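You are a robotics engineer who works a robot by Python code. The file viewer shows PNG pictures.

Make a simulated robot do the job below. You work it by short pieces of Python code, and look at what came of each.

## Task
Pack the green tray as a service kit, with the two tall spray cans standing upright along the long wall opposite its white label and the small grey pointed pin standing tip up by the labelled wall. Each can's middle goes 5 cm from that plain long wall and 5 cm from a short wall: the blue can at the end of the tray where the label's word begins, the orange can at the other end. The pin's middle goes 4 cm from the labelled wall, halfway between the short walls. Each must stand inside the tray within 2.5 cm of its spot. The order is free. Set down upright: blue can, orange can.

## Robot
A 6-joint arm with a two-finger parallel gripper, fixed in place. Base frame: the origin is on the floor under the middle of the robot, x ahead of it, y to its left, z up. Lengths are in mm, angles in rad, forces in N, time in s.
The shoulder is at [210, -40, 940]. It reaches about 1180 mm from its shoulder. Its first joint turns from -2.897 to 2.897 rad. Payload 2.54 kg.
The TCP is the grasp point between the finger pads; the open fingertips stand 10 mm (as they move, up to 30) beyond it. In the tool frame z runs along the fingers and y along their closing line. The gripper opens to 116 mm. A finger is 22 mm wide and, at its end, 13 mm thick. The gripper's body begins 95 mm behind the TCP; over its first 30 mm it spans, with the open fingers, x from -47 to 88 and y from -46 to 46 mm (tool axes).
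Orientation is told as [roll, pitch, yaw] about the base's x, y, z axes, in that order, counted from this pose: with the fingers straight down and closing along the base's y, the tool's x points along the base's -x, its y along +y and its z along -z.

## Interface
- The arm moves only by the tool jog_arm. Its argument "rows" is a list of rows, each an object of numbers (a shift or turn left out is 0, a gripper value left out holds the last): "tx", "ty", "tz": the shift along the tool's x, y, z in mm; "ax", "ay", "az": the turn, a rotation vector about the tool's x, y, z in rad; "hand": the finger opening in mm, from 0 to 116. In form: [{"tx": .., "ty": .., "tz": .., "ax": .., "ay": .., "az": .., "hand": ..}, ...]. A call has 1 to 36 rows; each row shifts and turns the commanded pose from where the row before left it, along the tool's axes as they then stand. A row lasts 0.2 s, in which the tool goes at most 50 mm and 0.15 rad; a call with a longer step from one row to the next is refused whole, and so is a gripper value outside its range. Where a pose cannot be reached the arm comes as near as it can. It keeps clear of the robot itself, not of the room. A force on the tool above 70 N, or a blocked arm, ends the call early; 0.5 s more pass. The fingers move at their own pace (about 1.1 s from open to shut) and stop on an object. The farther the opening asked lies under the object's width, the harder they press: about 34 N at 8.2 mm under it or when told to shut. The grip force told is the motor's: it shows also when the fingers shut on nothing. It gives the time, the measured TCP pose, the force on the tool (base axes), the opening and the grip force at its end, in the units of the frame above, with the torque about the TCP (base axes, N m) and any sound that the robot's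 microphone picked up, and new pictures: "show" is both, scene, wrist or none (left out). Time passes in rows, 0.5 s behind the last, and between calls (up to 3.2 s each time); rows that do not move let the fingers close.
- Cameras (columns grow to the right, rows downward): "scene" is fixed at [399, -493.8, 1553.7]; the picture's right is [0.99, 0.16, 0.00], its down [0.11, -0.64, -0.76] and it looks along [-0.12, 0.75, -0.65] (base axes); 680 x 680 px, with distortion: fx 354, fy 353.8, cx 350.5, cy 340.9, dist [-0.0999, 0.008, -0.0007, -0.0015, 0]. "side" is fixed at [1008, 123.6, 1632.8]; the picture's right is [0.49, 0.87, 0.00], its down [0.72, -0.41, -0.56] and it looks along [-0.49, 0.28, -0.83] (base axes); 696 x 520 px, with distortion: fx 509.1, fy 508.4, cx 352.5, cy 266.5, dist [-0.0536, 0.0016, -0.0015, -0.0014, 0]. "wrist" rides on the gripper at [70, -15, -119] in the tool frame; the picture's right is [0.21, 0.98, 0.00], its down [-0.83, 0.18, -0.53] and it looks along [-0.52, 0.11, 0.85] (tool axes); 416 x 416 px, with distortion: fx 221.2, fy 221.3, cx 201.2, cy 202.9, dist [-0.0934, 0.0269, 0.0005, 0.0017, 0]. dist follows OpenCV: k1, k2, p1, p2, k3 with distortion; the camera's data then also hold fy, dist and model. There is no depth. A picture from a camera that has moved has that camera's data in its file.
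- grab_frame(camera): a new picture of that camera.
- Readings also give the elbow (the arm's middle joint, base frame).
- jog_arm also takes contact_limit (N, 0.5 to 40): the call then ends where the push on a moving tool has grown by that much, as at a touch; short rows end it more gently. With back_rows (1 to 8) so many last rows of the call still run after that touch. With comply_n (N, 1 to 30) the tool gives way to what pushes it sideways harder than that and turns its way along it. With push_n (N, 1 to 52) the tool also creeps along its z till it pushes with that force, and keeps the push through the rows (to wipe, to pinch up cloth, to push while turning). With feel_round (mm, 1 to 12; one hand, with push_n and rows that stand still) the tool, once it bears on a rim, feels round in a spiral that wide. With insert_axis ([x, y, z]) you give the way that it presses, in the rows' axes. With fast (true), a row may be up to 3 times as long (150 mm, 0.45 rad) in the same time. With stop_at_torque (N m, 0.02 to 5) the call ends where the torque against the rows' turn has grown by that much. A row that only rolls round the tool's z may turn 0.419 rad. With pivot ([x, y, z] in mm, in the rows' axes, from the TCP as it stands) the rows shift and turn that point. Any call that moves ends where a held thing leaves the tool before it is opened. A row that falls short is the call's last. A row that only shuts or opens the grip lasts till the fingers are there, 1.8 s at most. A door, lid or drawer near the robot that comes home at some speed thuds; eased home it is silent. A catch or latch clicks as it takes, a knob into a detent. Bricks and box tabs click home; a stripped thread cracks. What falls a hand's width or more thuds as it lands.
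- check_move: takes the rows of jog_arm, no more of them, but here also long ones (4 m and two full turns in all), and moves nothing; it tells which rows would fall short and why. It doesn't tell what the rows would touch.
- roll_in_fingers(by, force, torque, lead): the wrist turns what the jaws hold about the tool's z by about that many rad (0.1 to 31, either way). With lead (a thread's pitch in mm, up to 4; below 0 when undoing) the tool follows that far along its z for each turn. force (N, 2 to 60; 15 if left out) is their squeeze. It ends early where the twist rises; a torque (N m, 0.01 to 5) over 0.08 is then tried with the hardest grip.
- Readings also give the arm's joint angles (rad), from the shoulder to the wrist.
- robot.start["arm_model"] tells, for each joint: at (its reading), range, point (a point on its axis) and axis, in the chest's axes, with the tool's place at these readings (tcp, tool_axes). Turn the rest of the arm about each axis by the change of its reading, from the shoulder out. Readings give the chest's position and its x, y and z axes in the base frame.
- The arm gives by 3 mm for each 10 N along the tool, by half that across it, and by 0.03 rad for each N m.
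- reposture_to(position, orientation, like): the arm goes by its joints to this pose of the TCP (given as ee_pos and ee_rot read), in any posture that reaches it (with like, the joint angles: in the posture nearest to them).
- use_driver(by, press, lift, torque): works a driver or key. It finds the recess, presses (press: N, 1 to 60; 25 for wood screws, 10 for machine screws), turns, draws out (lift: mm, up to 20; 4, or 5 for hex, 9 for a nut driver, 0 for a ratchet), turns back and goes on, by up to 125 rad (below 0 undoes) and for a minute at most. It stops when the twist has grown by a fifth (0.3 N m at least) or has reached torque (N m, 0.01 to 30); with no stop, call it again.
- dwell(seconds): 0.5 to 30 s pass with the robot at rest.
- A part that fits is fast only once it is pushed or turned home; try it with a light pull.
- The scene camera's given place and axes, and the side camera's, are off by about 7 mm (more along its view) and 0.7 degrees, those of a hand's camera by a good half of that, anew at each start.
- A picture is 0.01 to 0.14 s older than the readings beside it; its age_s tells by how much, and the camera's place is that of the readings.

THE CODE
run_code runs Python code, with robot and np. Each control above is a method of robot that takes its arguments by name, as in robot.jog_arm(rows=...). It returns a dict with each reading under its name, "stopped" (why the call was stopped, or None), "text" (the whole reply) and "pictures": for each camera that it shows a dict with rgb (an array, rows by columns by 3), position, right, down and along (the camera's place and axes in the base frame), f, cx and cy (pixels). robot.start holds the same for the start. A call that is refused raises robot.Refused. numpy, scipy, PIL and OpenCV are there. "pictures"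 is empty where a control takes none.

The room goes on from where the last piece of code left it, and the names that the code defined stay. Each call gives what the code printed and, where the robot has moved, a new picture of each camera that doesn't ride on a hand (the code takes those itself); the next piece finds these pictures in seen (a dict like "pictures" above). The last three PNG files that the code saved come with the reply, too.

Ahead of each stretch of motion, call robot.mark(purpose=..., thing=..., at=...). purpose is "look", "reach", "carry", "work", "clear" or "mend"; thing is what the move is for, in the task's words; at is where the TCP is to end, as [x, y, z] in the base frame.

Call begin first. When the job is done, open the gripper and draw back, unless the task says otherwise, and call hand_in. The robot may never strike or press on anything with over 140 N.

Request:
begin()

```text
The code runs in /workdir/runs/start0.
t: 0.0
ee_pos: [276.5, 468.7, 1083.7]
ee_rot: [0.001, 0.001, 0.001]
force: [-0.3, -0.1, 0.4]
torque: [-0.02, 0.04, -0.02]
width: 116.0
gripper_force: 0.1
joint angles: [-1.442, 0.045, 0.0, 1.71, 0.0, 1.569, 1.44]
elbow: [213.3, -24.3, 1384.4]
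chest position: [210.5, 0.1, 939.2]
chest axes: [[1.0, 0.0004, -0.0005], [-0.0004, 1.0, -0.0009], [0.0005, 0.0009, 1.0]]
at 0 s; pictures: scene, side
```

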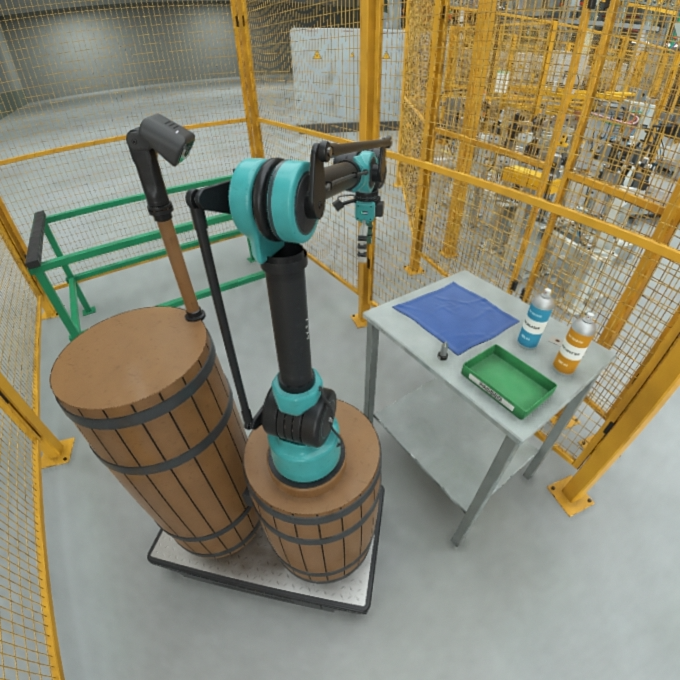

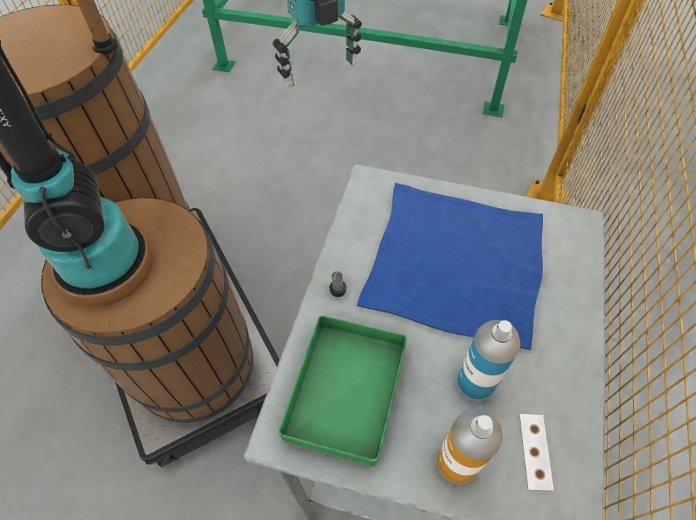

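```python
import cv2, json
from PIL import Image
s=robot.start
print({k:v for k,v in s.items() if k not in('pictures',)})
P={}
for c in ['scene','side','wrist']:
    r=robot.grab_frame(camera=c)
    P[c]=r['pictures'][c]
    print(c,{k:v for k,v in P[c].items() if k!='rgb'})
def crop(p,box,sc,name):
    im=Image.fromarray(p['rgb']).crop(box)
    im=im.resize((im.width*sc,im.height*sc),Image.BICUBIC); im.save(name)
crop(P['scene'],(420,270,620,440),5,'a.png')
crop(P['side'],(260,250,570,510),4,'b.png')
crop(P['wrist'],(0,0,416,416),2,'c.png')
```

```text
{'stopped': None, 'text': 't: 0.0\nee_pos: [276.5, 468.7, 1083.7]\nee_rot: [0.001, 0.001, 0.001]\nforce: [-0.3, -0.1, 0.4]\ntorque: [-0.02, 0.04, -0.02]\nwidth: 116.0\ngripper_force: 0.1\njoint angles: [-1.442, 0.045, 0.0, 1.71, 0.0, 1.569, 1.44]\nelbow: [213.3, -24.3, 1384.4]\nchest position: [210.5, 0.1, 939.2]\nchest axes: [[1.0, 0.0004, -0.0005], [-0.0004, 1.0, -0.0009], [0.0005, 0.0009, 1.0]]', 't': 0.0, 'ee_pos': [276.5, 468.7, 1083.7], 'ee_rot': [0.001, 0.001, 0.001], 'force': [-0.3, -0.1, 0.4], 'torque': [-0.02, 0.04, -0.02], 'width': 116.0, 'gripper_force': 0.1, 'joint angles': [-1.442, 0.045, 0.0, 1.71, 0.0, 1.569, 1.44], 'elbow': [213.3, -24.3, 1384.4], 'chest position': [210.5, 0.1, 939.2], 'chest axes': [[1.0, 0.0004, -0.0005], [-0.0004, 1.0, -0.0009], [0.0005, 0.0009, 1.0]], 'arm_model': {'at': [-1.44112, 0.04573, 0.0, 1.70972, 0.00052, 1.56957, 1.44042], 'range': [[-2.86234, 2.86234], [-0.90757, 1.46608], [0.0, 0.0], [0.48869, 2.9147], [-2.86234, 2.86234], [-2.00713, 2.00713], [-3.00197, 3.00197]], 'point': [[-0.4, -40.7, -159.2], [-0.5, -40.8, 0.8], [0.3, -34.9, 134.2], [2.0, -21.0, 445.5], [52.5, 366.8, 391.2], [65.4, 465.9, 391.3], [65.5, 466.1, 326.3]], 'axis': [[0.0005, 0.0009, -1.0], [0.0, 0.0, 0.0],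 [0.0, 0.0, 0.0], [0.0, 0.0, 0.0], [0.1292, 0.9916, 0.0009], [-0.9916, 0.1292, 0.0001], [0.0001, 0.0021, -1.0]], 'slides': [False, False, False, False, False, False, False], 'tcp': [65.5, 466.5, 146.3], 'tool_axes': [[-1.0, -0.0008, -0.0001], [-0.0007, 1.0, 0.0021], [0.0001, 0.0021, -1.0]]}}
scene {'position': array([ 399. , -493.8, 1553.7]), 'right': array([0.9867, 0.1625, 0.    ]), 'down': array([ 0.1052, -0.639 , -0.762 ]), 'along': array([-0.1238,  0.7518, -0.6476]), 'f': 354.0, 'cx': 350.5, 'cy': 340.9, 'fy': 353.8, 'dist': array([-0.0999,  0.008 , -0.0007, -0.0015,  0.    ]), 'model': 'radial', 'age_s': 0.047}
side {'position': array([1008. ,  123.6, 1632.8]), 'right': array([0.4943, 0.8693, 0.    ]), 'down': array([ 0.7183, -0.4085, -0.5632]), 'along': array([-0.4896,  0.2784, -0.8263]), 'f': 509.1, 'cx': 352.5, 'cy': 266.5, 'fy': 508.4, 'dist': array([-0.0536,  0.0016, -0.0015, -0.0014,  0.    ]), 'model': 'radial', 'age_s': 0.038}
wrist {'position': array([ 205.5,  452.9, 1202.8]), 'right': array([-2.143e-01,  9.768e-01,  1.000e-04]), 'down': array([0.8263, 0.1813, 0.5333]), 'along': array([ 0.5209,  0.1143, -0.8459]), 'f': 221.2, 'cx': 201.2, 'cy': 202.9, 'fy': 221.3, 'dist': array([-0.0934,  0.0269,  0.0005,  0.0017,  0.    ]), 'model': 'radial', 'age_s': 0.032}
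at 0 s; pictures: a.png, b.png, c.png
```

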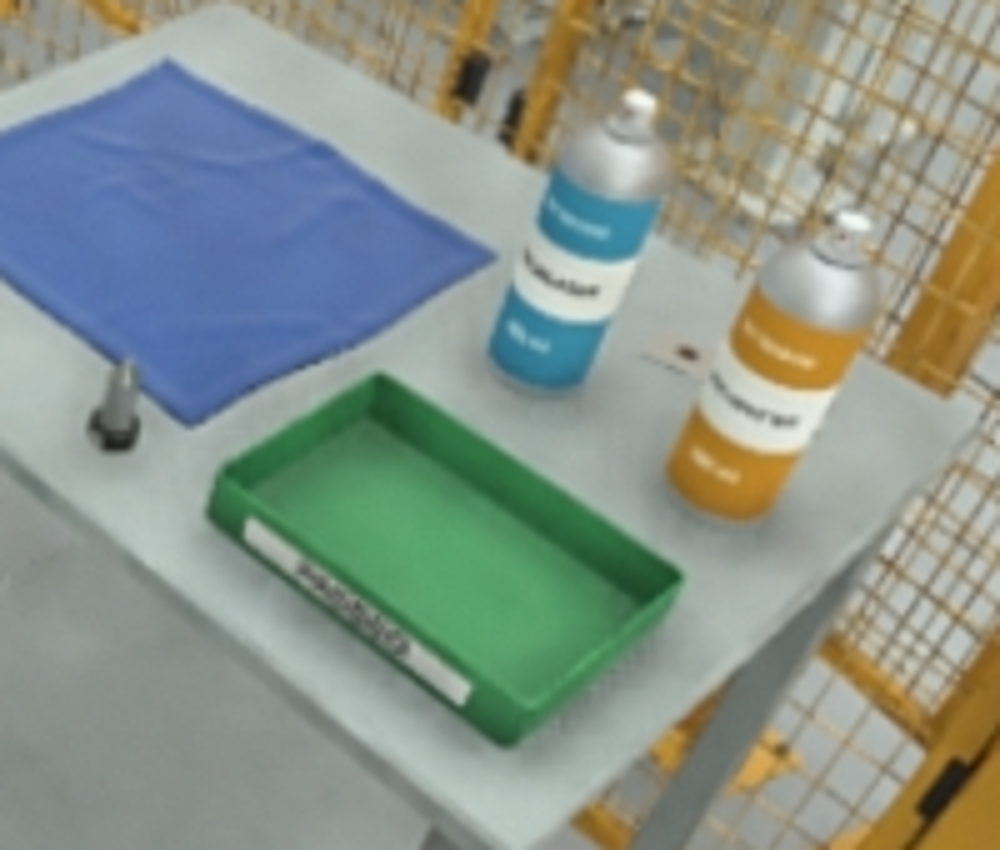

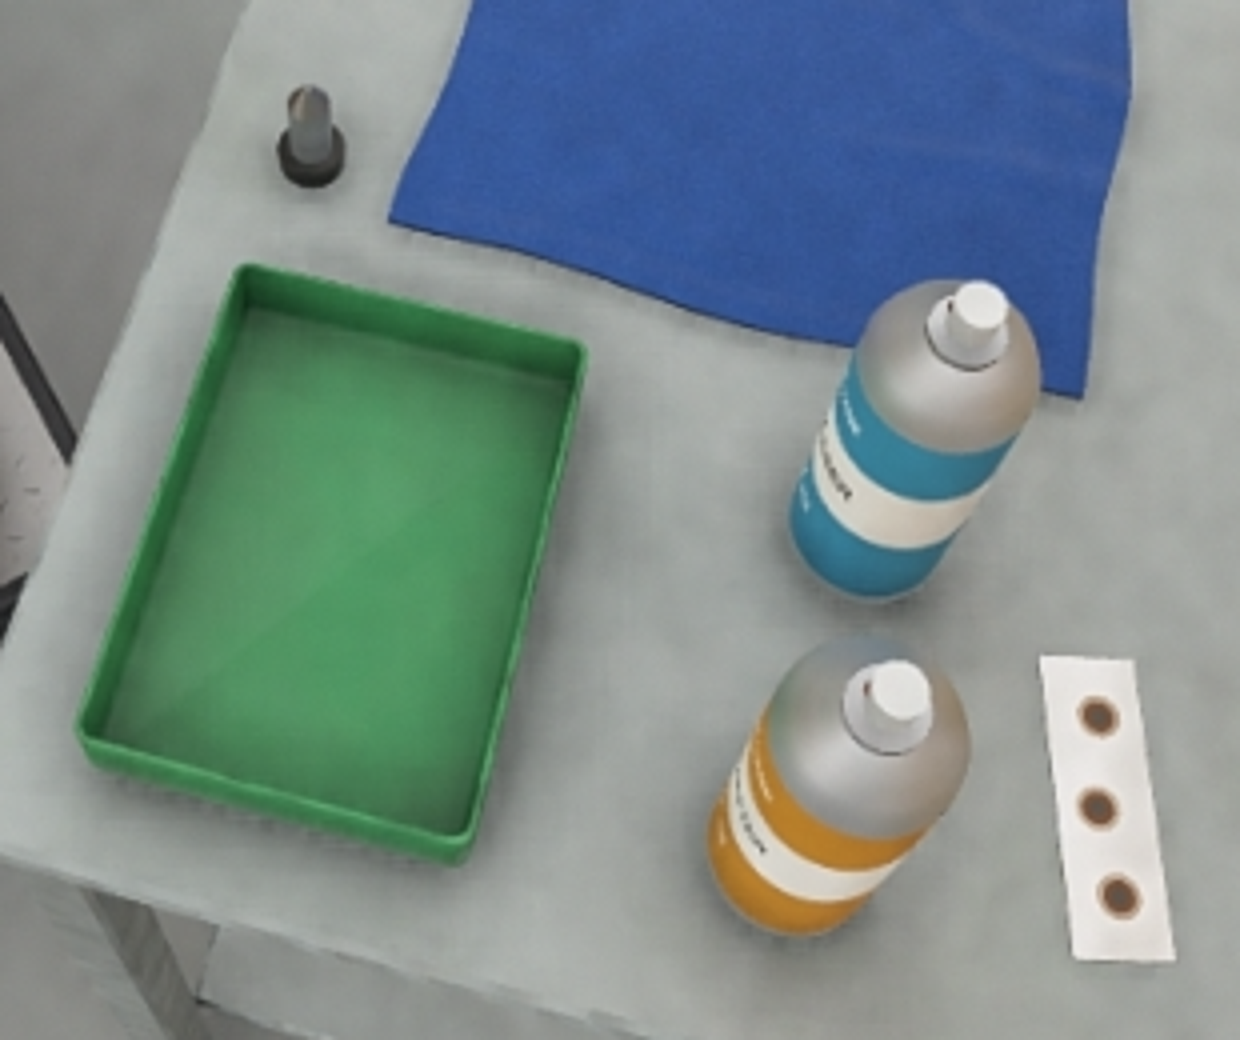

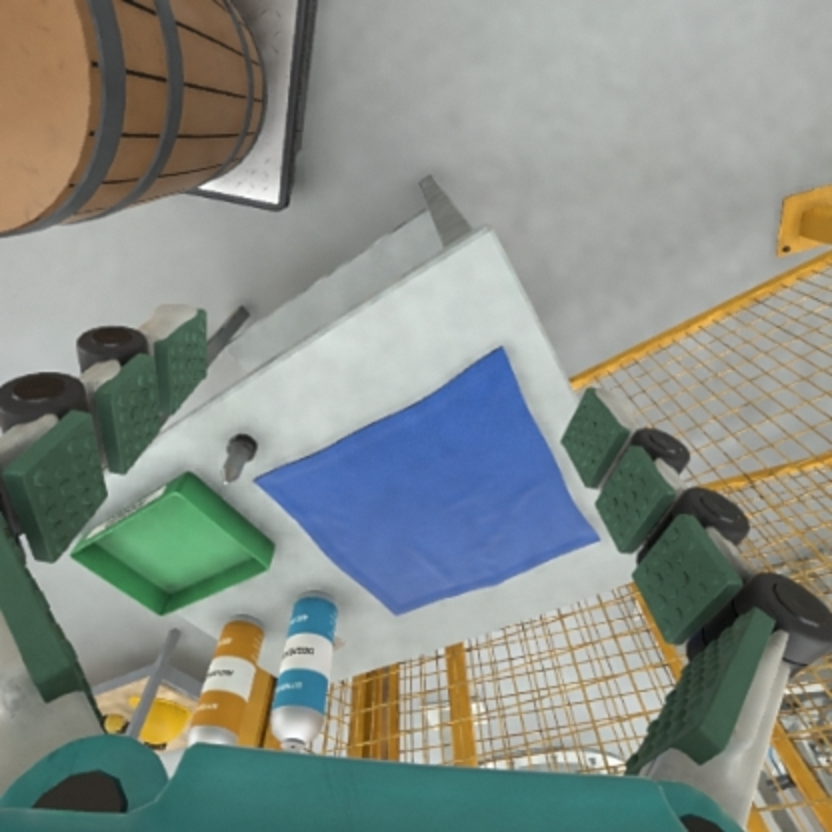

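```python
def avg(c,n=8):
    L=[robot.grab_frame(camera=c)['pictures'][c] for i in range(n)]
    p=dict(L[0]); p['rgb']=np.mean([l['rgb'] for l in L],0).round().astype(np.uint8); return p
for c in P: P[c]=avg(c,5)
def K(p): return np.array([[p['f'],0,p['cx']],[0,p.get('fy',p['f']),p['cy']],[0,0,1.]])
def Rm(p): return np.array([p['right'],p['down'],p['along']])
def ray(p,uv):
    x=cv2.undistortPointsIter(np.array([[uv]],float),K(p),np.array(p['dist'],float),None,None,(3,100,1e-9))[0,0]
    d=Rm(p).T@np.array([x[0],x[1],1]); return np.array(p['position'],float),d/np.linalg.norm(d)
def proj(p,X):
    X=np.atleast_2d(X).astype(float); Y=(X-p['position'])@Rm(p).T
    return cv2.projectPoints(Y,np.zeros(3),np.zeros(3),K(p),np.array(p['dist'],float))[0][:,0]
def tri(obs):
    A=np.zeros((3,3));b=np.zeros(3)
    for p,uv in obs:
        o,d=ray(p,uv);M=np.eye(3)-np.outer(d,d);A+=M;b+=M@o
    X=np.linalg.solve(A,b)
    return X,[np.round(proj(p,X)[0]-uv,1) for p,uv in obs]
def onz(p,uv,z):
    o,d=ray(p,uv); return o+d*(z-o[2])/d[2]
sc=lambda u,v:(P['scene'],np.array([420+(u+.5)/5-.5,270+(v+.5)/5-.5]))
sd=lambda u,v:(P['side'],np.array([260+(u+.5)/4-.5,250+(v+.5)/4-.5]))
wr=lambda u,v:(P['wrist'],np.array([(u+.5)/2-.5,(v+.5)/2-.5]))
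pts={'A':[sc(222,470),sd(243,268),wr(189,473)],'B':[sc(381,374),sd(584,345),wr(274,545)],'C':[sc(683,577),sd(466,840),wr(163,614)],'D':[sc(522,713),sd(82,735),wr(71,555)],
'pin':[sc(128,360),sd(309,90),wr(228,483)],'blue':[sc(640,98),sd(980,304)],'orange':[sc(852,219),sd(900,688)],
'cl1':[sc(192,426),sd(389,220),wr(254,480)],'cl2':[sc(497,258),sd(1084,399),wr(397,615)]}
np.set_printoptions(precision=1,suppress=True)
for k,o in pts.items(): print(k,*tri(o), tri(o[:2])[0])
crop(P['scene'],(455,355,535,425),12,'a.png')
crop(P['wrist'],(25,205,185,385),6,'c.png')
crop(P['side'],(320,260,360,305),20,'b.png')
```

```text
A [597.  287.9 827.4] [array([-4.4,  2.6]), array([-1.5,  0.6]), array([1.9, 6.8])] [605.9 286.9 841.9]
B [705.9 395.6 824.9] [array([-4.3,  2.5]), array([-3.5,  2.8]), array([2.8, 7. ])] [713.2 395.8 840.3]
C [862.2 239.6 840.3] [array([-0.8, -0.2]), array([-4.6,  2.1]), array([2.1, 1.3])] [864.8 245.4 837.1]
D [751.8 129.6 839.5] [array([ 0.1, -0.7]), array([-6.1,  0.8]), array([3.4, 0.6])] [754.3 137.  830.6]
pin [548.4 346.7 865.2] [array([-0.6,  0.4]), array([-2.7,  0.5]), array([2.3, 2.1])] [550.1 351.2 864. ]
blue [ 833.   461.  1016.7] [array([-0.6, -0.7]), array([-0.3,  2. ])] [ 833.   461.  1016.7]
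orange [ 924.7  356.5 1014.8] [array([-0.8, -0.8]), array([-0.4,  2.4])] [ 924.7  356.5 1014.8]
cl1 [597.2 359.8 806.5] [array([-1.2,  0.3]), array([-3.1,  1.4]), array([2.3, 2.6])] [599.8 364.6 806.6]
cl2 [833.4 584.1 804.4] [array([-0.8, -0.4]), array([-1.9,  2.8]), array([1. , 1.1])] [834.2 587.  804.8]
at 0 s; pictures: a.png, c.png, b.png
```

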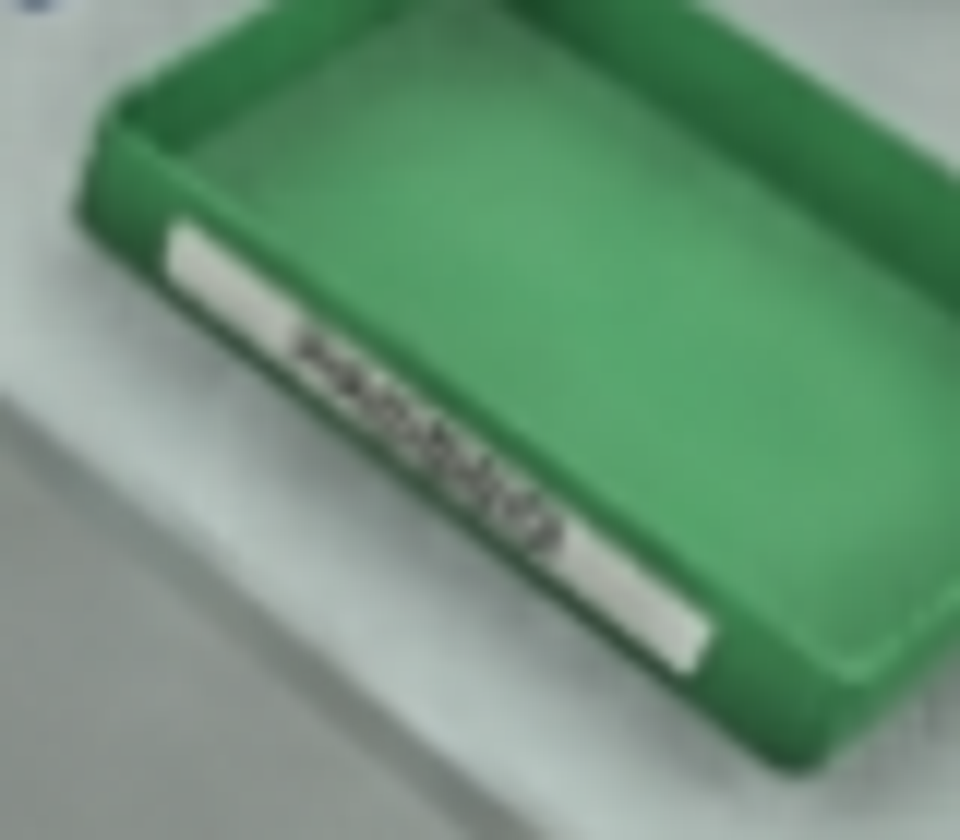

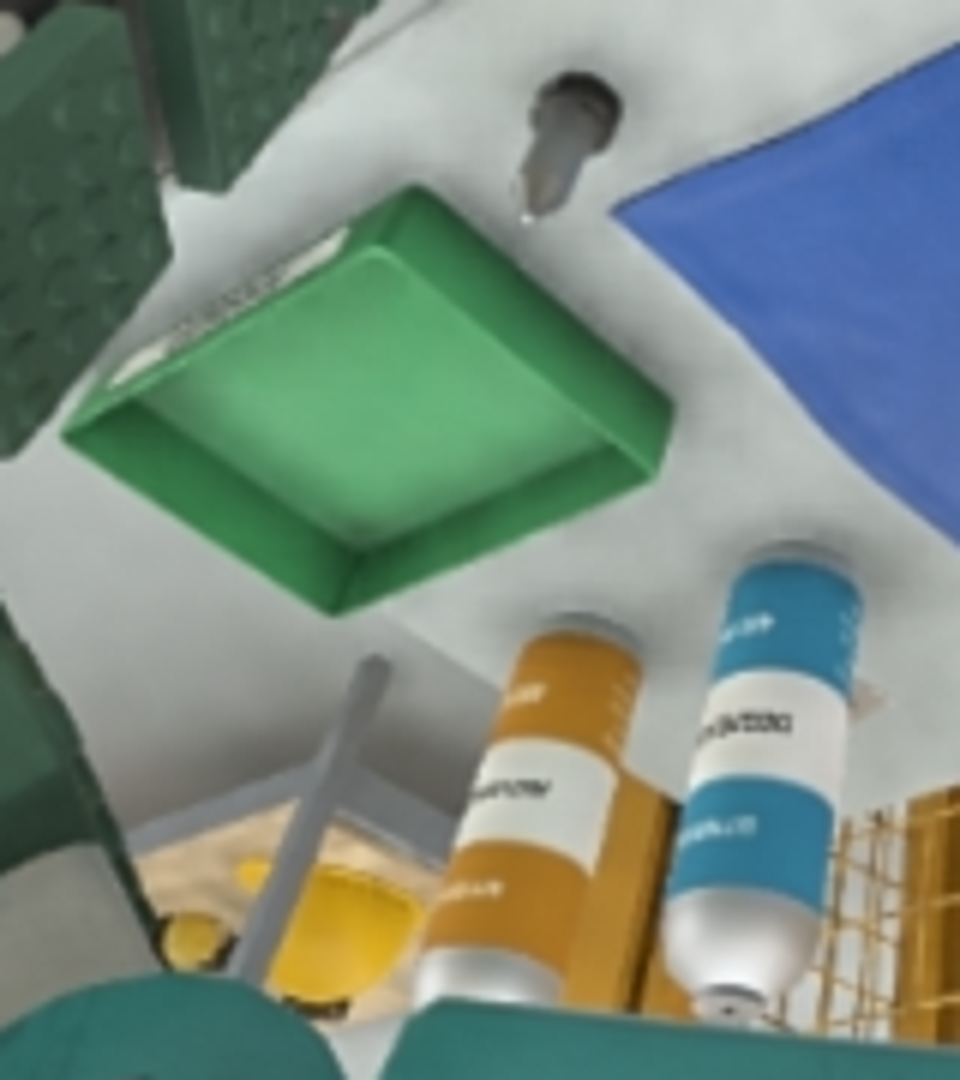

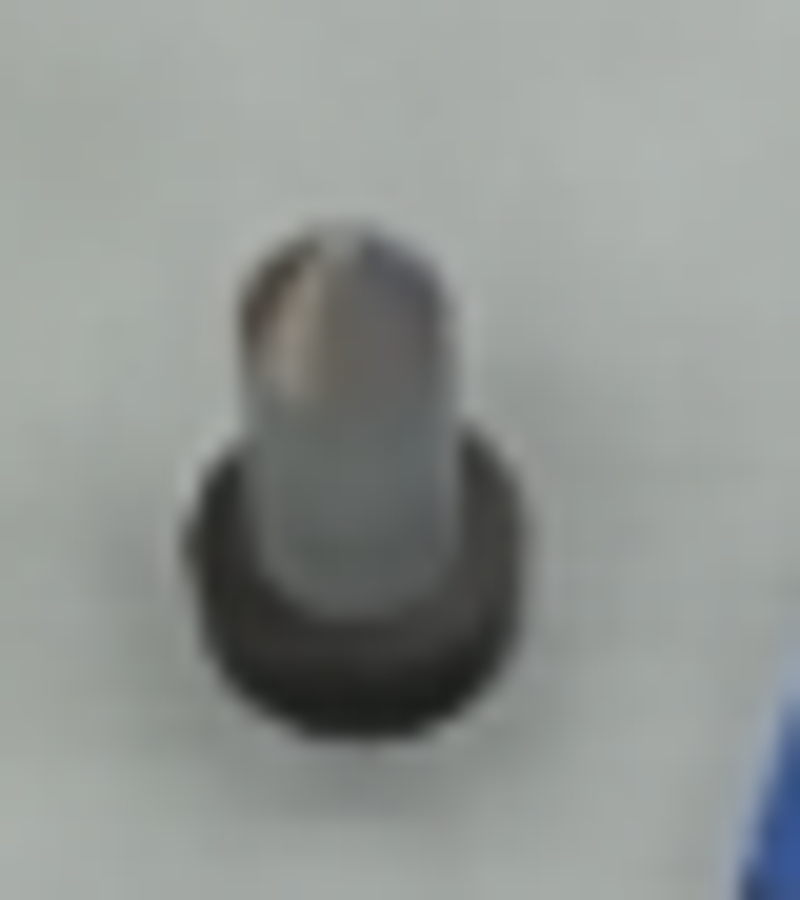

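```python
crop(P['scene'],(350,255,630,455),5,'a.png')
crop(P['side'],(230,150,630,520),3,'b.png')
crop(P['wrist'],(20,90,340,390),4,'c.png')
```

```text
at 0 s; pictures: a.png, b.png, c.png
```

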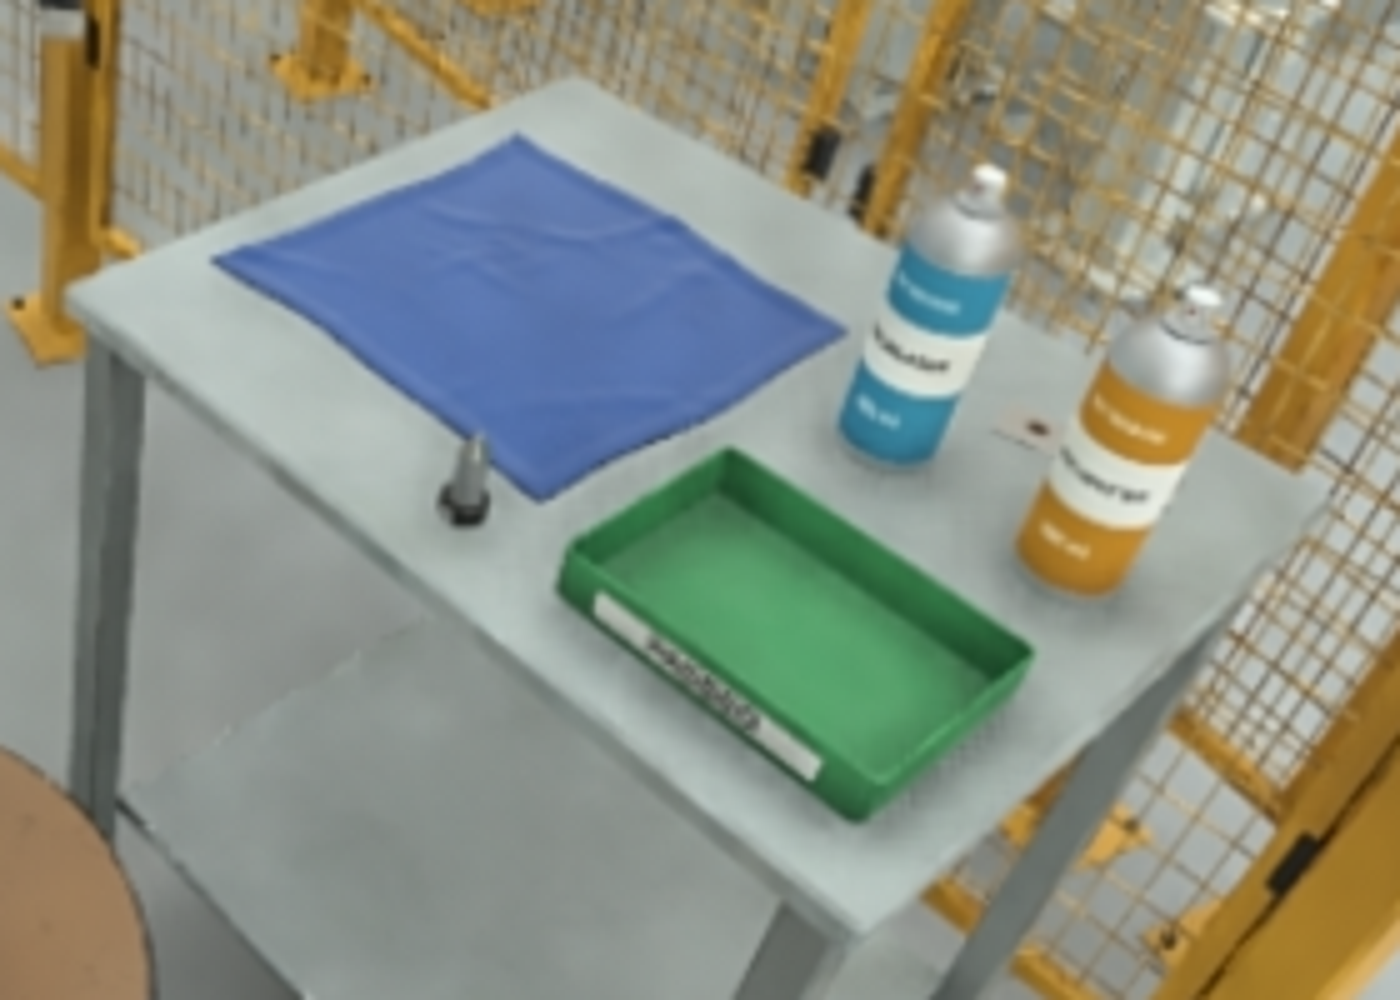

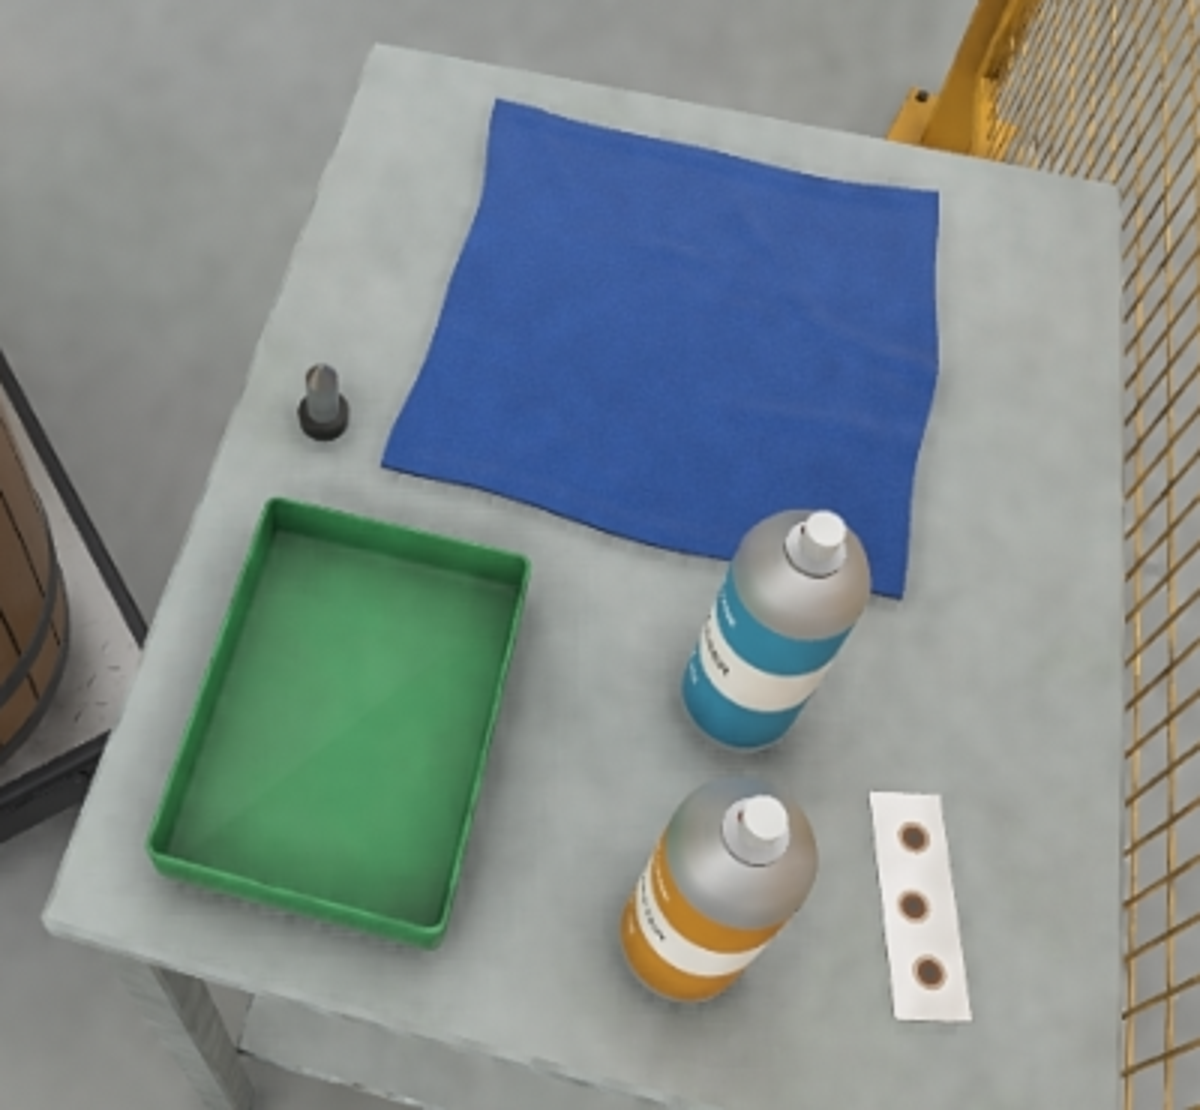

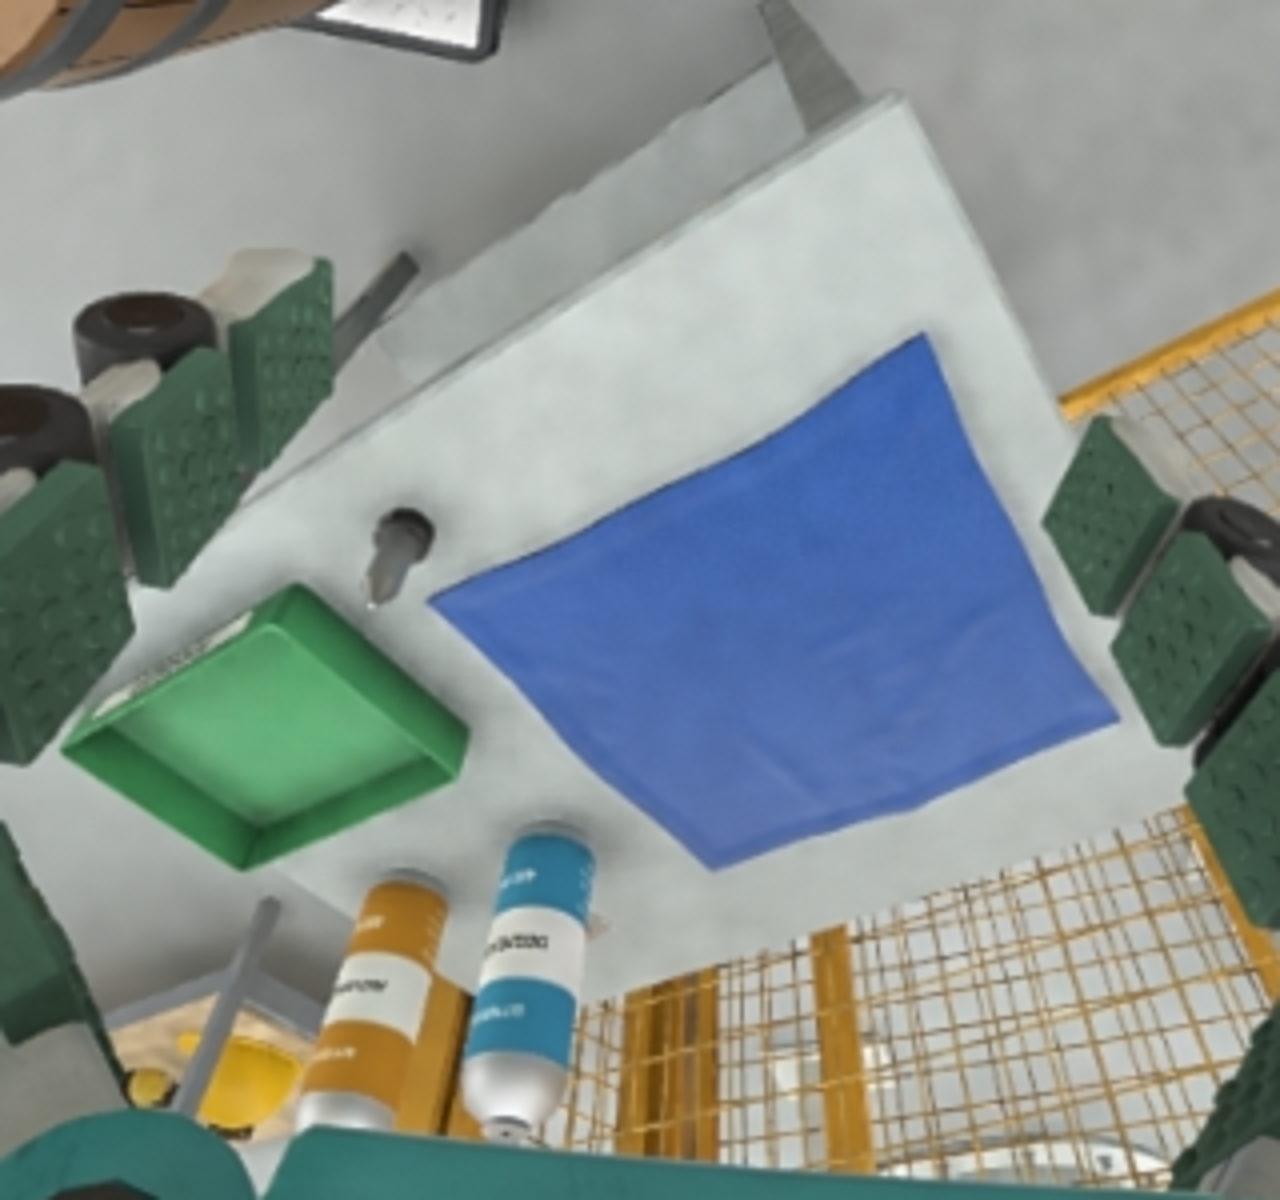

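```python
from scipy.spatial.transform import Rotation as Rot, Slerp
from scipy.optimize import least_squares
def px(x0,y0,s): return lambda u,v: np.array([x0+(u+.5)/s-.5,y0+(v+.5)/s-.5])
a=px(350,255,5); b=px(230,150,3); c=px(20,90,4)
R0=np.diag([-1.,1,-1])
def Rof(rpy): return Rot.from_euler('xyz',rpy).as_matrix()@R0
V={'scene':P['scene'],'side':P['side'],'w0':P['wrist']}
OBS={
'A':{'scene':a(573,546),'side':b(272,501),'w0':c(272,628)},
'B':{'scene':a(730,449),'side':b(527,560),'w0':c(456,777)},
'C':{'scene':a(1032,652),'side':b(439,930),'w0':c(243,868)},
'D':{'scene':a(874,782),'side':b(151,850),'w0':c(64,749)},
'pin':{'scene':a(478,433),'side':px(320,260,20)(340,240),'w0':c(372,605)},
'blue':{'scene':a(989,174),'side':b(825,528)},
'orange':{'scene':a(1202,294),'side':b(765,816)},
'cl1':{'scene':a(541,502),'side':b(381,466),'w0':c(426,601)},
'cl2':{'scene':a(849,331),'side':b(903,598),'w0':c(714,871)},
'cl3':{'scene':a(517,133),'side':b(939,192),'w0':c(1121,719)},
'cl4':{'scene':a(210,261),'side':b(496,98),'w0':c(924,332)},
't1':{'scene':a(66,291),'side':b(375,43),'w0':c(903,101)},
't2':{'scene':a(575,77),'side':b(1118,184)},
't3':{'scene':a(858,929),'side':b(43,918)},
}
def adj(p,d):
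    q=dict(p); R=Rm(p); 
    u,_,vt=np.linalg.svd(R); R=u@vt
    q['position']=np.array(p['position'])+R.T@d[:3]
    R2=Rot.from_rotvec(d[3:]).as_matrix()@R
    q['right'],q['down'],q['along']=R2; return q
def camof(v): return 0 if v=='scene' else 1 if v=='side' else 2
def BA(extra=None):
    names=list(OBS); X0=np.array([tri([(V[v],uv) for v,uv in OBS[n].items()])[0] for n in names])
    def un(x): return x[:18].reshape(3,6), dict(zip(names,x[18:].reshape(-1,3)))
    def res(x):
        D,X=un(x); C={v:adj(V[v],D[camof(v)]) for v in V}; r=[]
        for n in names:
            for v,uv in OBS[n].items(): r+=list((proj(C[v],X[n])[0]-uv)/0.5)
        for i,k in enumerate([1,1,.55]): r+=list(D[i]/(np.array([4,4,6,.007,.007,.007])*k))
        for grp,sg in((['A','B','C','D'],.7),(['cl1','cl2','cl3','cl4','t1','t2','t3'],1.5)):
            z=np.array([X[n][2] for n in grp]); r+=list((z-z.mean())/sg)
        r+=list((X['A']+X['C']-X['B']-X['D'])/1.5)
        if extra: r+=list(extra(C,X))
        return np.array(r)
    so=least_squares(res,np.r_[np.zeros(18),X0.ravel()],x_scale=np.r_[np.tile([5,5,5,.01,.01,.01],3),np.ones(X0.size)*5],loss='soft_l1')
    D,X=un(so.x); C={v:adj(V[v],D[camof(v)]) for v in V}
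    for n in names: print(n,X[n],{v:(proj(C[v],X[n])[0]-uv) for v,uv in OBS[n].items()})
    print(np.c_[D[:,:3],np.degrees(D[:,3:])].round(2).tolist(),so.cost)
    return D,X,C
D,X,C=BA()
for m,n in('AB','BC','CD','DA'): d=X[n]-X[m]; print(m,n,np.linalg.norm(d),np.degrees(np.arctan2(d[1],d[0])))
```

```text
A [596.  278.5 842.9] {'scene': array([-0.7,  0.4]), 'side': array([0. , 0.2]), 'w0': array([ 0.4, -0.2])}
B [704.  386.7 842.4] {'scene': array([ 0.1, -0.2]), 'side': array([-0.1,  0.2]), 'w0': array([ 0.1, -0. ])}
C [854.1 235.8 841.9] {'scene': array([ 0.1, -0.1]), 'side': array([-0.1, -0.2]), 'w0': array([0. , 0.3])}
D [745.2 128.  842.1] {'scene': array([ 0.4, -0.3]), 'side': array([-0.,  0.]), 'w0': array([-0.2, -0. ])}
pin [540.8 342.9 867.7] {'scene': array([0. , 0.4]), 'side': array([ 0. , -0.2]), 'w0': array([-0. ,  0.1])}
blue [ 824.4  455.4 1014.4] {'scene': array([0.1, 0.1]), 'side': array([ 0. , -0.1])}
orange [ 915.9  349.4 1014.8] {'scene': array([0.1, 0.1]), 'side': array([ 0. , -0.1])}
cl1 [590.1 355.7 807.3] {'scene': array([-0.2,  0.2]), 'side': array([-0.1,  0.2]), 'w0': array([0.3, 0. ])}
cl2 [824.7 578.5 805.5] {'scene': array([-0.1,  0.2]), 'side': array([ 0.3, -0.1]), 'w0': array([-0.4, -0.2])}
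cl3 [598.  809.1 806.5] {'scene': array([-0.2,  0.5]), 'side': array([0.1, 0.1]), 'w0': array([ 0. , -0.1])}
cl4 [362.3 586.8 805.9] {'scene': array([-0.2,  0. ]), 'side': array([-0.2,  0.4]), 'w0': array([0.3, 0.1])}
t1 [262.1 542.5 802.1] {'scene': array([ 0. , -0.8]), 'side': array([ 0.2, -0.4]), 'w0': array([-0.5, -0. ])}
t2 [656.8 927.5 804.8] {'scene': array([ 0.2, -0.5]), 'side': array([-0.1,  0. ])}
t3 [736.9  62.5 804.3] {'scene': array([ 0.1, -0.3]), 'side': array([-0.2,  0. ])}
[[0.17, 0.03, -3.86, 0.06, 0.51, 0.03], [-4.31, -3.77, -0.17, 0.07, 0.43, -0.74], [0.57, 0.5, 4.81, 0.06, -0.0, 0.09]] 15.36379841471713
A B 152.81260421692062 45.045287232685745
B C 212.7885273525802 -45.13233251732733
C D 153.24981551849262 -135.28159589189542
D A 211.91695909211904 134.7492146188255
at 0 s; pictures: none, as the robot has not moved
```

```python
from PIL import ImageDraw
def circ(cx,cy,z,r,n=48): t=np.linspace(0,2*np.pi,n+1); return np.c_[cx+r*np.cos(t),cy+r*np.sin(t),np.full(n+1,z)]
def over(p,box,s,curves,name=None):
    im=Image.fromarray(p['rgb']).crop(box); im=im.resize((im.width*s,im.height*s),Image.BICUBIC); d=ImageDraw.Draw(im)
    for cu in curves:
        uv=(proj(p,cu)-box[:2]+.5)*s-.5; d.line([tuple(q) for q in uv],fill=(255,0,0),width=1)
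    if name: im.save(name)
    return im
def hcat(ims,name):
    W=sum(i.width for i in ims);H=max(i.height for i in ims);o=Image.new('RGB',(W,H));x=0
    for i in ims:o.paste(i,(x,0));x+=i.width
    o.save(name)
cur=[circ(*X[n][:2],z,r) for n in('blue','orange') for z,r in((804,33),(965,33),(995,14),(1014,8))]
cur+=[circ(*X['pin'][:2],z,r) for z,r in((804,15.5),(814,15.5),(850,9.5),(868,2))]
hcat([over(C['scene'],(505,280,610,385),7,cur),over(C['side'],(425,310,535,495),5,cur)],'a.png')
# label rectified
u=np.array([1,-1,0])/2**.5; v=np.array([1,1,0])/2**.5
def rect(p,o,e1,e2,w,h,s):
    g=np.mgrid[0:h*s,0:w*s]; Q=o+g[1].reshape(-1,1)/s*e1+g[0].reshape(-1,1)/s*e2
    m=proj(p,Q).reshape(h*s,w*s,2).astype(np.float32); return Image.fromarray(cv2.remap(p['rgb'],m[...,0],m[...,1],cv2.INTER_LANCZOS4))
hcat([over(C['scene'],(428,335,458,368),12,cur),over(C['side'],(322,265,354,302),12,cur),over(C['w0'],(104,210,136,248),12,cur),rect(C['scene'],X['A'],u,np.array([0,0,-1.]),215,45,2)],'b.png')
hcat([over(C['side'],(260,0,380,100),7,[]),over(C['scene'],(325,170,400,270),7,[])],'c.png')
```

```text
at 0 s; pictures: a.png, b.png, c.png
```

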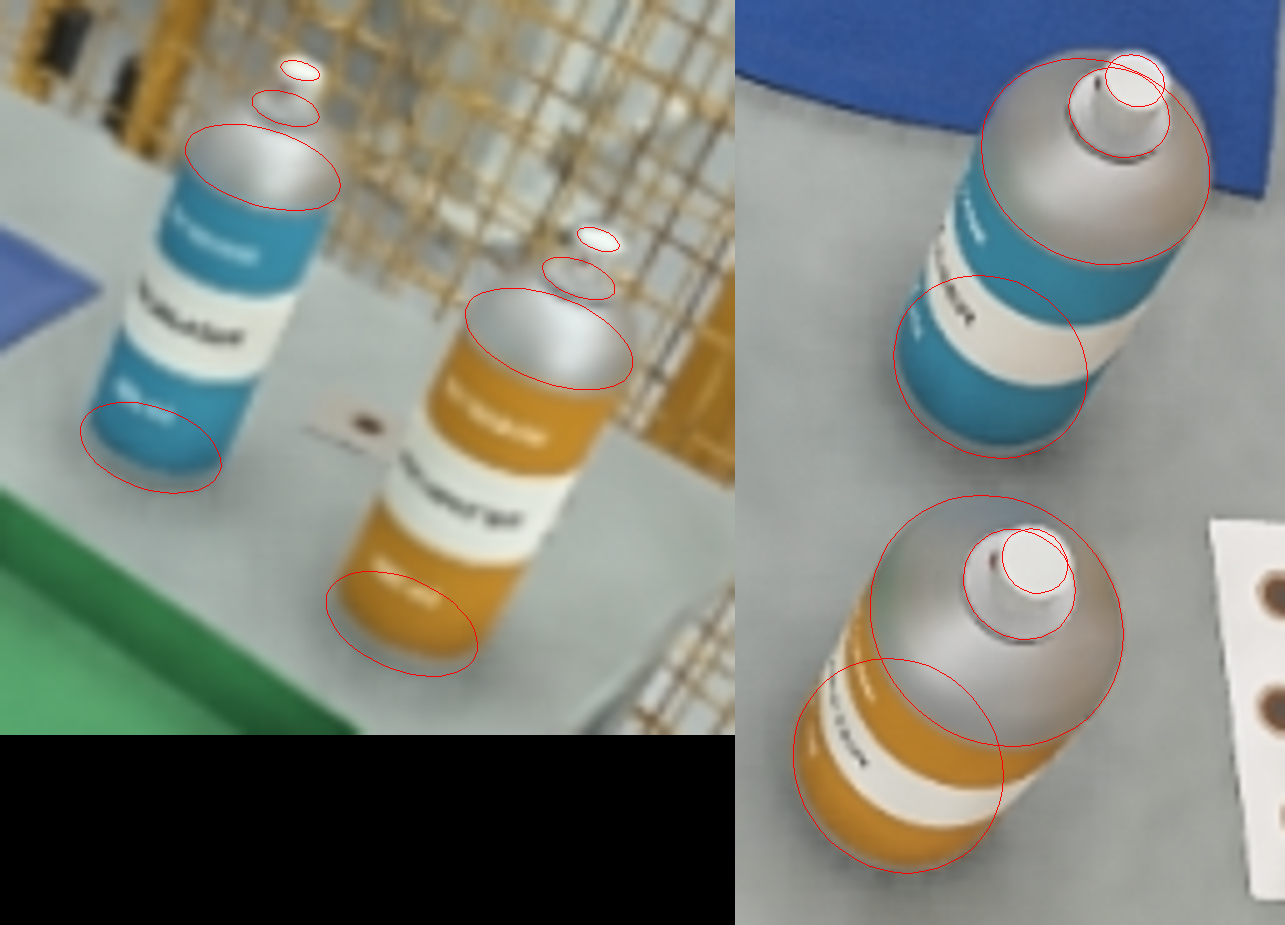

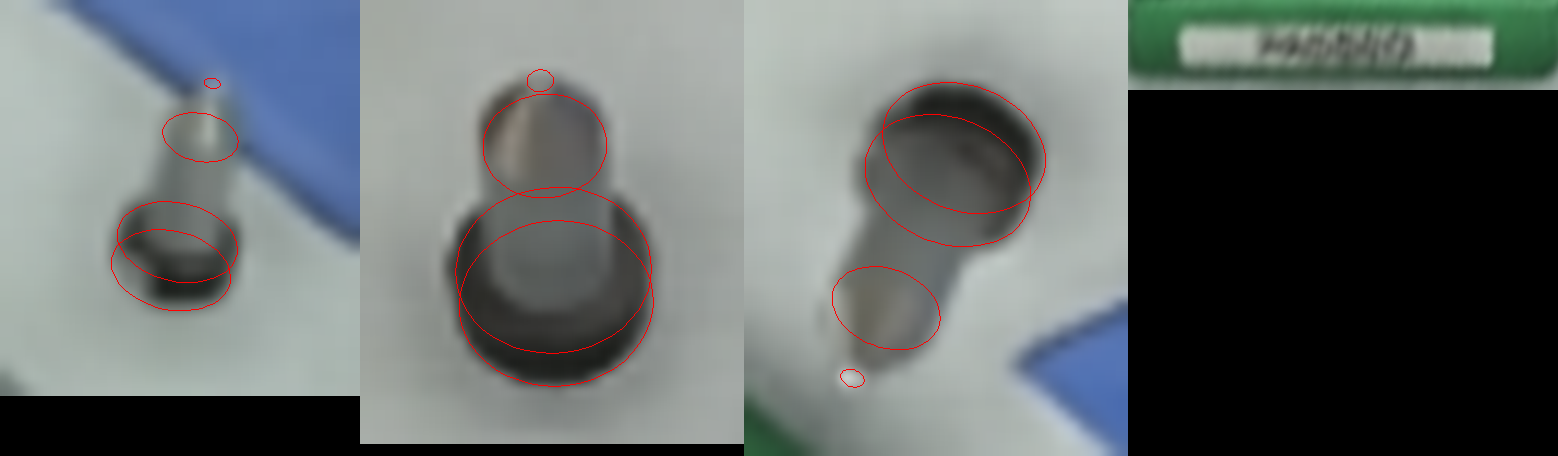

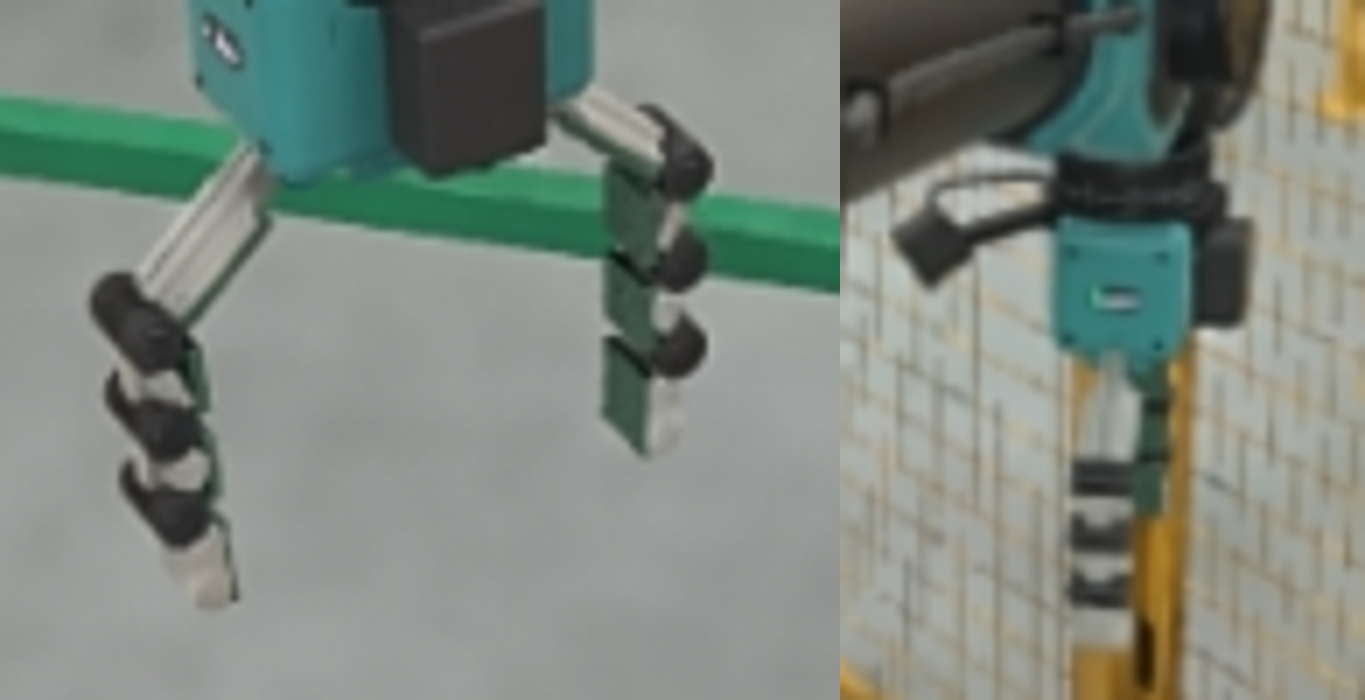

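```python
g=px(260,0,7)
def onx(p,uv,x): o,d=ray(p,uv); return o+d*(x-o[0])/d[0]
for n,uv in dict(tipR=(646,457),j3R=(686,347),j2R=(686,264),j1R=(688,172),padtopR=(655,205),tipL=(238,600),j3L=(181,518),j2L=(170,437),j1L=(160,345),rootL=(272,180),padL=(272,218),padL2=(190,328)).items():
    print(n,onx(C['side'],g(*uv),287.5)-np.array(s['ee_pos']),onx(P['side'],g(*uv),287.5)-np.array(s['ee_pos']))
cmd={'p':np.array(s['ee_pos']),'R':Rof(s['ee_rot']),'h':116.}
def path(wps,speed=40,rot=0.12,start=None,ease=True):
    """wps: list of (pos,yaw or R,hand). Rounded polyline, eased; returns rows and poses"""
    st=start or cmd
    ps=[st['p']]+[np.array(w[0],float) for w in wps]
    Rs=[st['R']]+[Rof([0,0,w[1]]) if np.isscalar(w[1]) else w[1] for w in wps]
    hs=[st['h']]+[w[2] for w in wps]
    T=[0]
    for i in range(len(wps)):
        sp=wps[i][3] if len(wps[i])>3 else speed
        T.append(T[-1]+max(np.linalg.norm(ps[i+1]-ps[i])/sp,Rot.from_matrix(Rs[i].T@Rs[i+1]).magnitude()/rot,1e-3))
    n=int(np.ceil(T[-1]))+(2 if ease else 0)
    w=np.ones(n)
    if ease and n>=4: w[0]=w[-1]=1/3; w[1]=w[-2]=2/3
    t=np.minimum(np.cumsum(w)/w.sum()*T[-1],T[-1])
    sl=Slerp(T,Rot.from_matrix(Rs)); rows=[];p0,Ra=ps[0],Rs[0]
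    f=lambda ti: np.array([np.interp(ti,T,[q[k] for q in ps]) for k in range(3)])
    for ti in t:
        hw=min(0.8,ti,T[-1]-ti)
        p=np.mean([f(ti+e) for e in np.linspace(-hw,hw,9)],0); R=sl(ti).as_matrix()
        d=Ra.T@(p-p0); rv=Rot.from_matrix(Ra.T@R).as_rotvec()
        rows.append(dict(tx=float(d[0]),ty=float(d[1]),tz=float(d[2]),ax=float(rv[0]),ay=float(rv[1]),az=float(rv[2]),hand=float(np.interp(ti,T,hs))))
        p0,Ra=p,R
    return rows,{'p':p0,'R':Ra,'h':hs[-1]}
def go(wps,show=None,speed=40,**kw):
    global cmd,last
    rows,end=path(wps,speed)
    if show: kw['show']=show
    last=robot.jog_arm(rows=rows,**kw); print(last['text'])
    cmd=end
    if last['stopped']: cmd={'p':np.array(last['ee_pos']),'R':Rof(last['ee_rot']),'h':end['h']}
    return last
q=np.pi/4
rows,e=path([([541,343,945],q,60)])
print(len(rows),robot.check_move(rows=rows)['text'])
for tgt in ([916,349,945],[916,349,1060],[824,455,1060]):
    rows,e=path([(tgt,-q,116)]); print(len(rows),robot.check_move(rows=rows)['text'])
```

```text
tipR [11.  56.  -3.3] [11.  63.5 -8.6]
j3R [11.  68.3 24.4] [11.  75.4 19.6]
j2R [11.  68.4 47.4] [11.  75.2 42.8]
j1R [11.  69.2 71.6] [11.  75.6 67.4]
padtopR [11.  59.8 65.9] [11.  66.2 61.3]
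tipL [ 11.  -62.1  -2.7] [ 11.  -55.2 -10.1]
j3L [ 11.  -74.2  25.5] [ 11.  -67.8  18.2]
j2L [ 11.  -74.2  47.8] [ 11.  -68.   40.8]
j1L [ 11.  -73.5  71.9] [ 11.  -67.7  65.2]
rootL [ 11.  -40.9 103. ] [ 11.  -35.4  97.2]
padL [ 11.  -41.9  93.9] [ 11.  -36.3  88. ]
padL2 [ 11.  -65.5  73.7] [ 11.  -59.7  67.1]
11 every row is in reach
19 every row is in reach
19 every row is in reach
16 every row is in reach
at 0 s; pictures: scene, side
```

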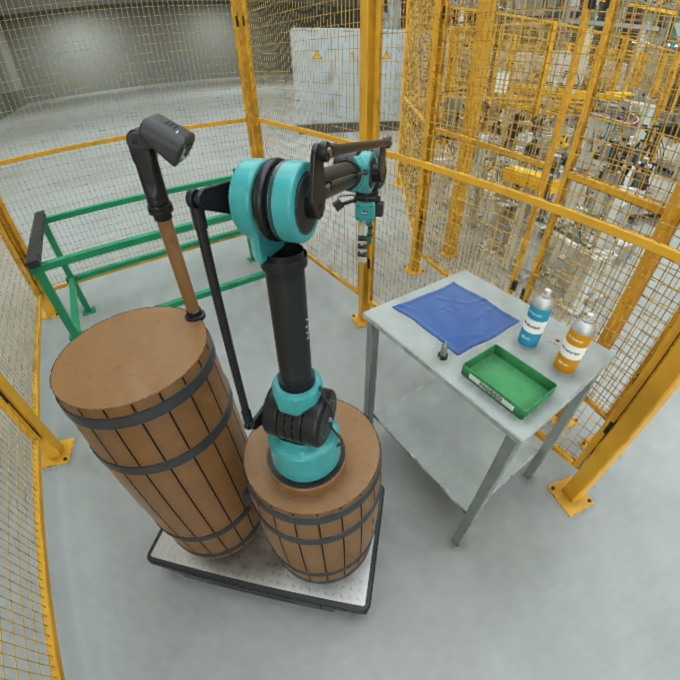

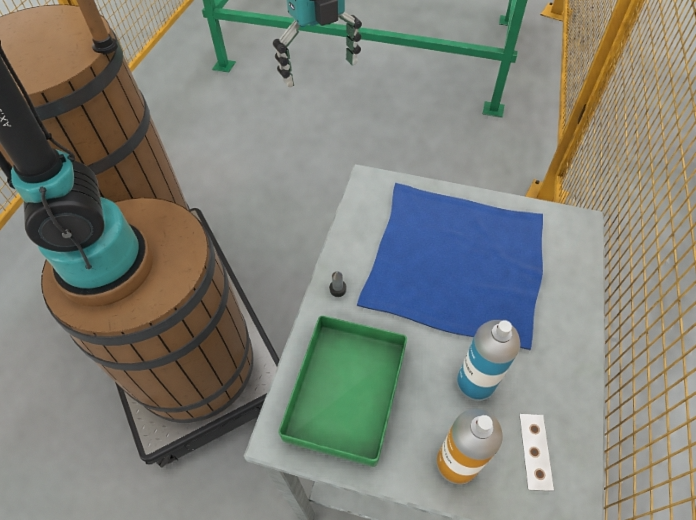

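```python
robot.mark(purpose='reach',thing='grey pointed pin',at=[541,344,850])
r=go([([525,351,965],q*.95,58),([541,344,925],q,54)],show='wrist')
V['w1']=avg('wrist',3); S1={k:avg(k,3) for k in('scene','side')}
over(adj(V['w1'],D[2]),(0,0,416,416),3,cur,'a.png')
crop(V['w1'],(0,0,416,416),3,'b.png')
```

```text
t: 3.3
ee_pos: [541.4, 342.7, 926.9]
ee_rot: [0.0, -0.002, 0.784]
force: [0.4, -0.4, 0.7]
torque: [0.03, -0.01, -0.01]
width: 55.7
gripper_force: 0.0
joint angles: [-0.859, 0.154, 0.0, 2.122, 0.0, 1.567, 0.072]
elbow: [253.8, 11.2, 1377.9]
joints allow a turn about the tool's z of: [2.793, -2.967]
chest position: [210.6, -0.2, 939.2]
chest axes: [[1.0, 0.0, -0.0006], [0.0, 1.0, -0.0006], [0.0006, 0.0006, 1.0]]
at 3 s; pictures: scene, side, a.png, b.png
```

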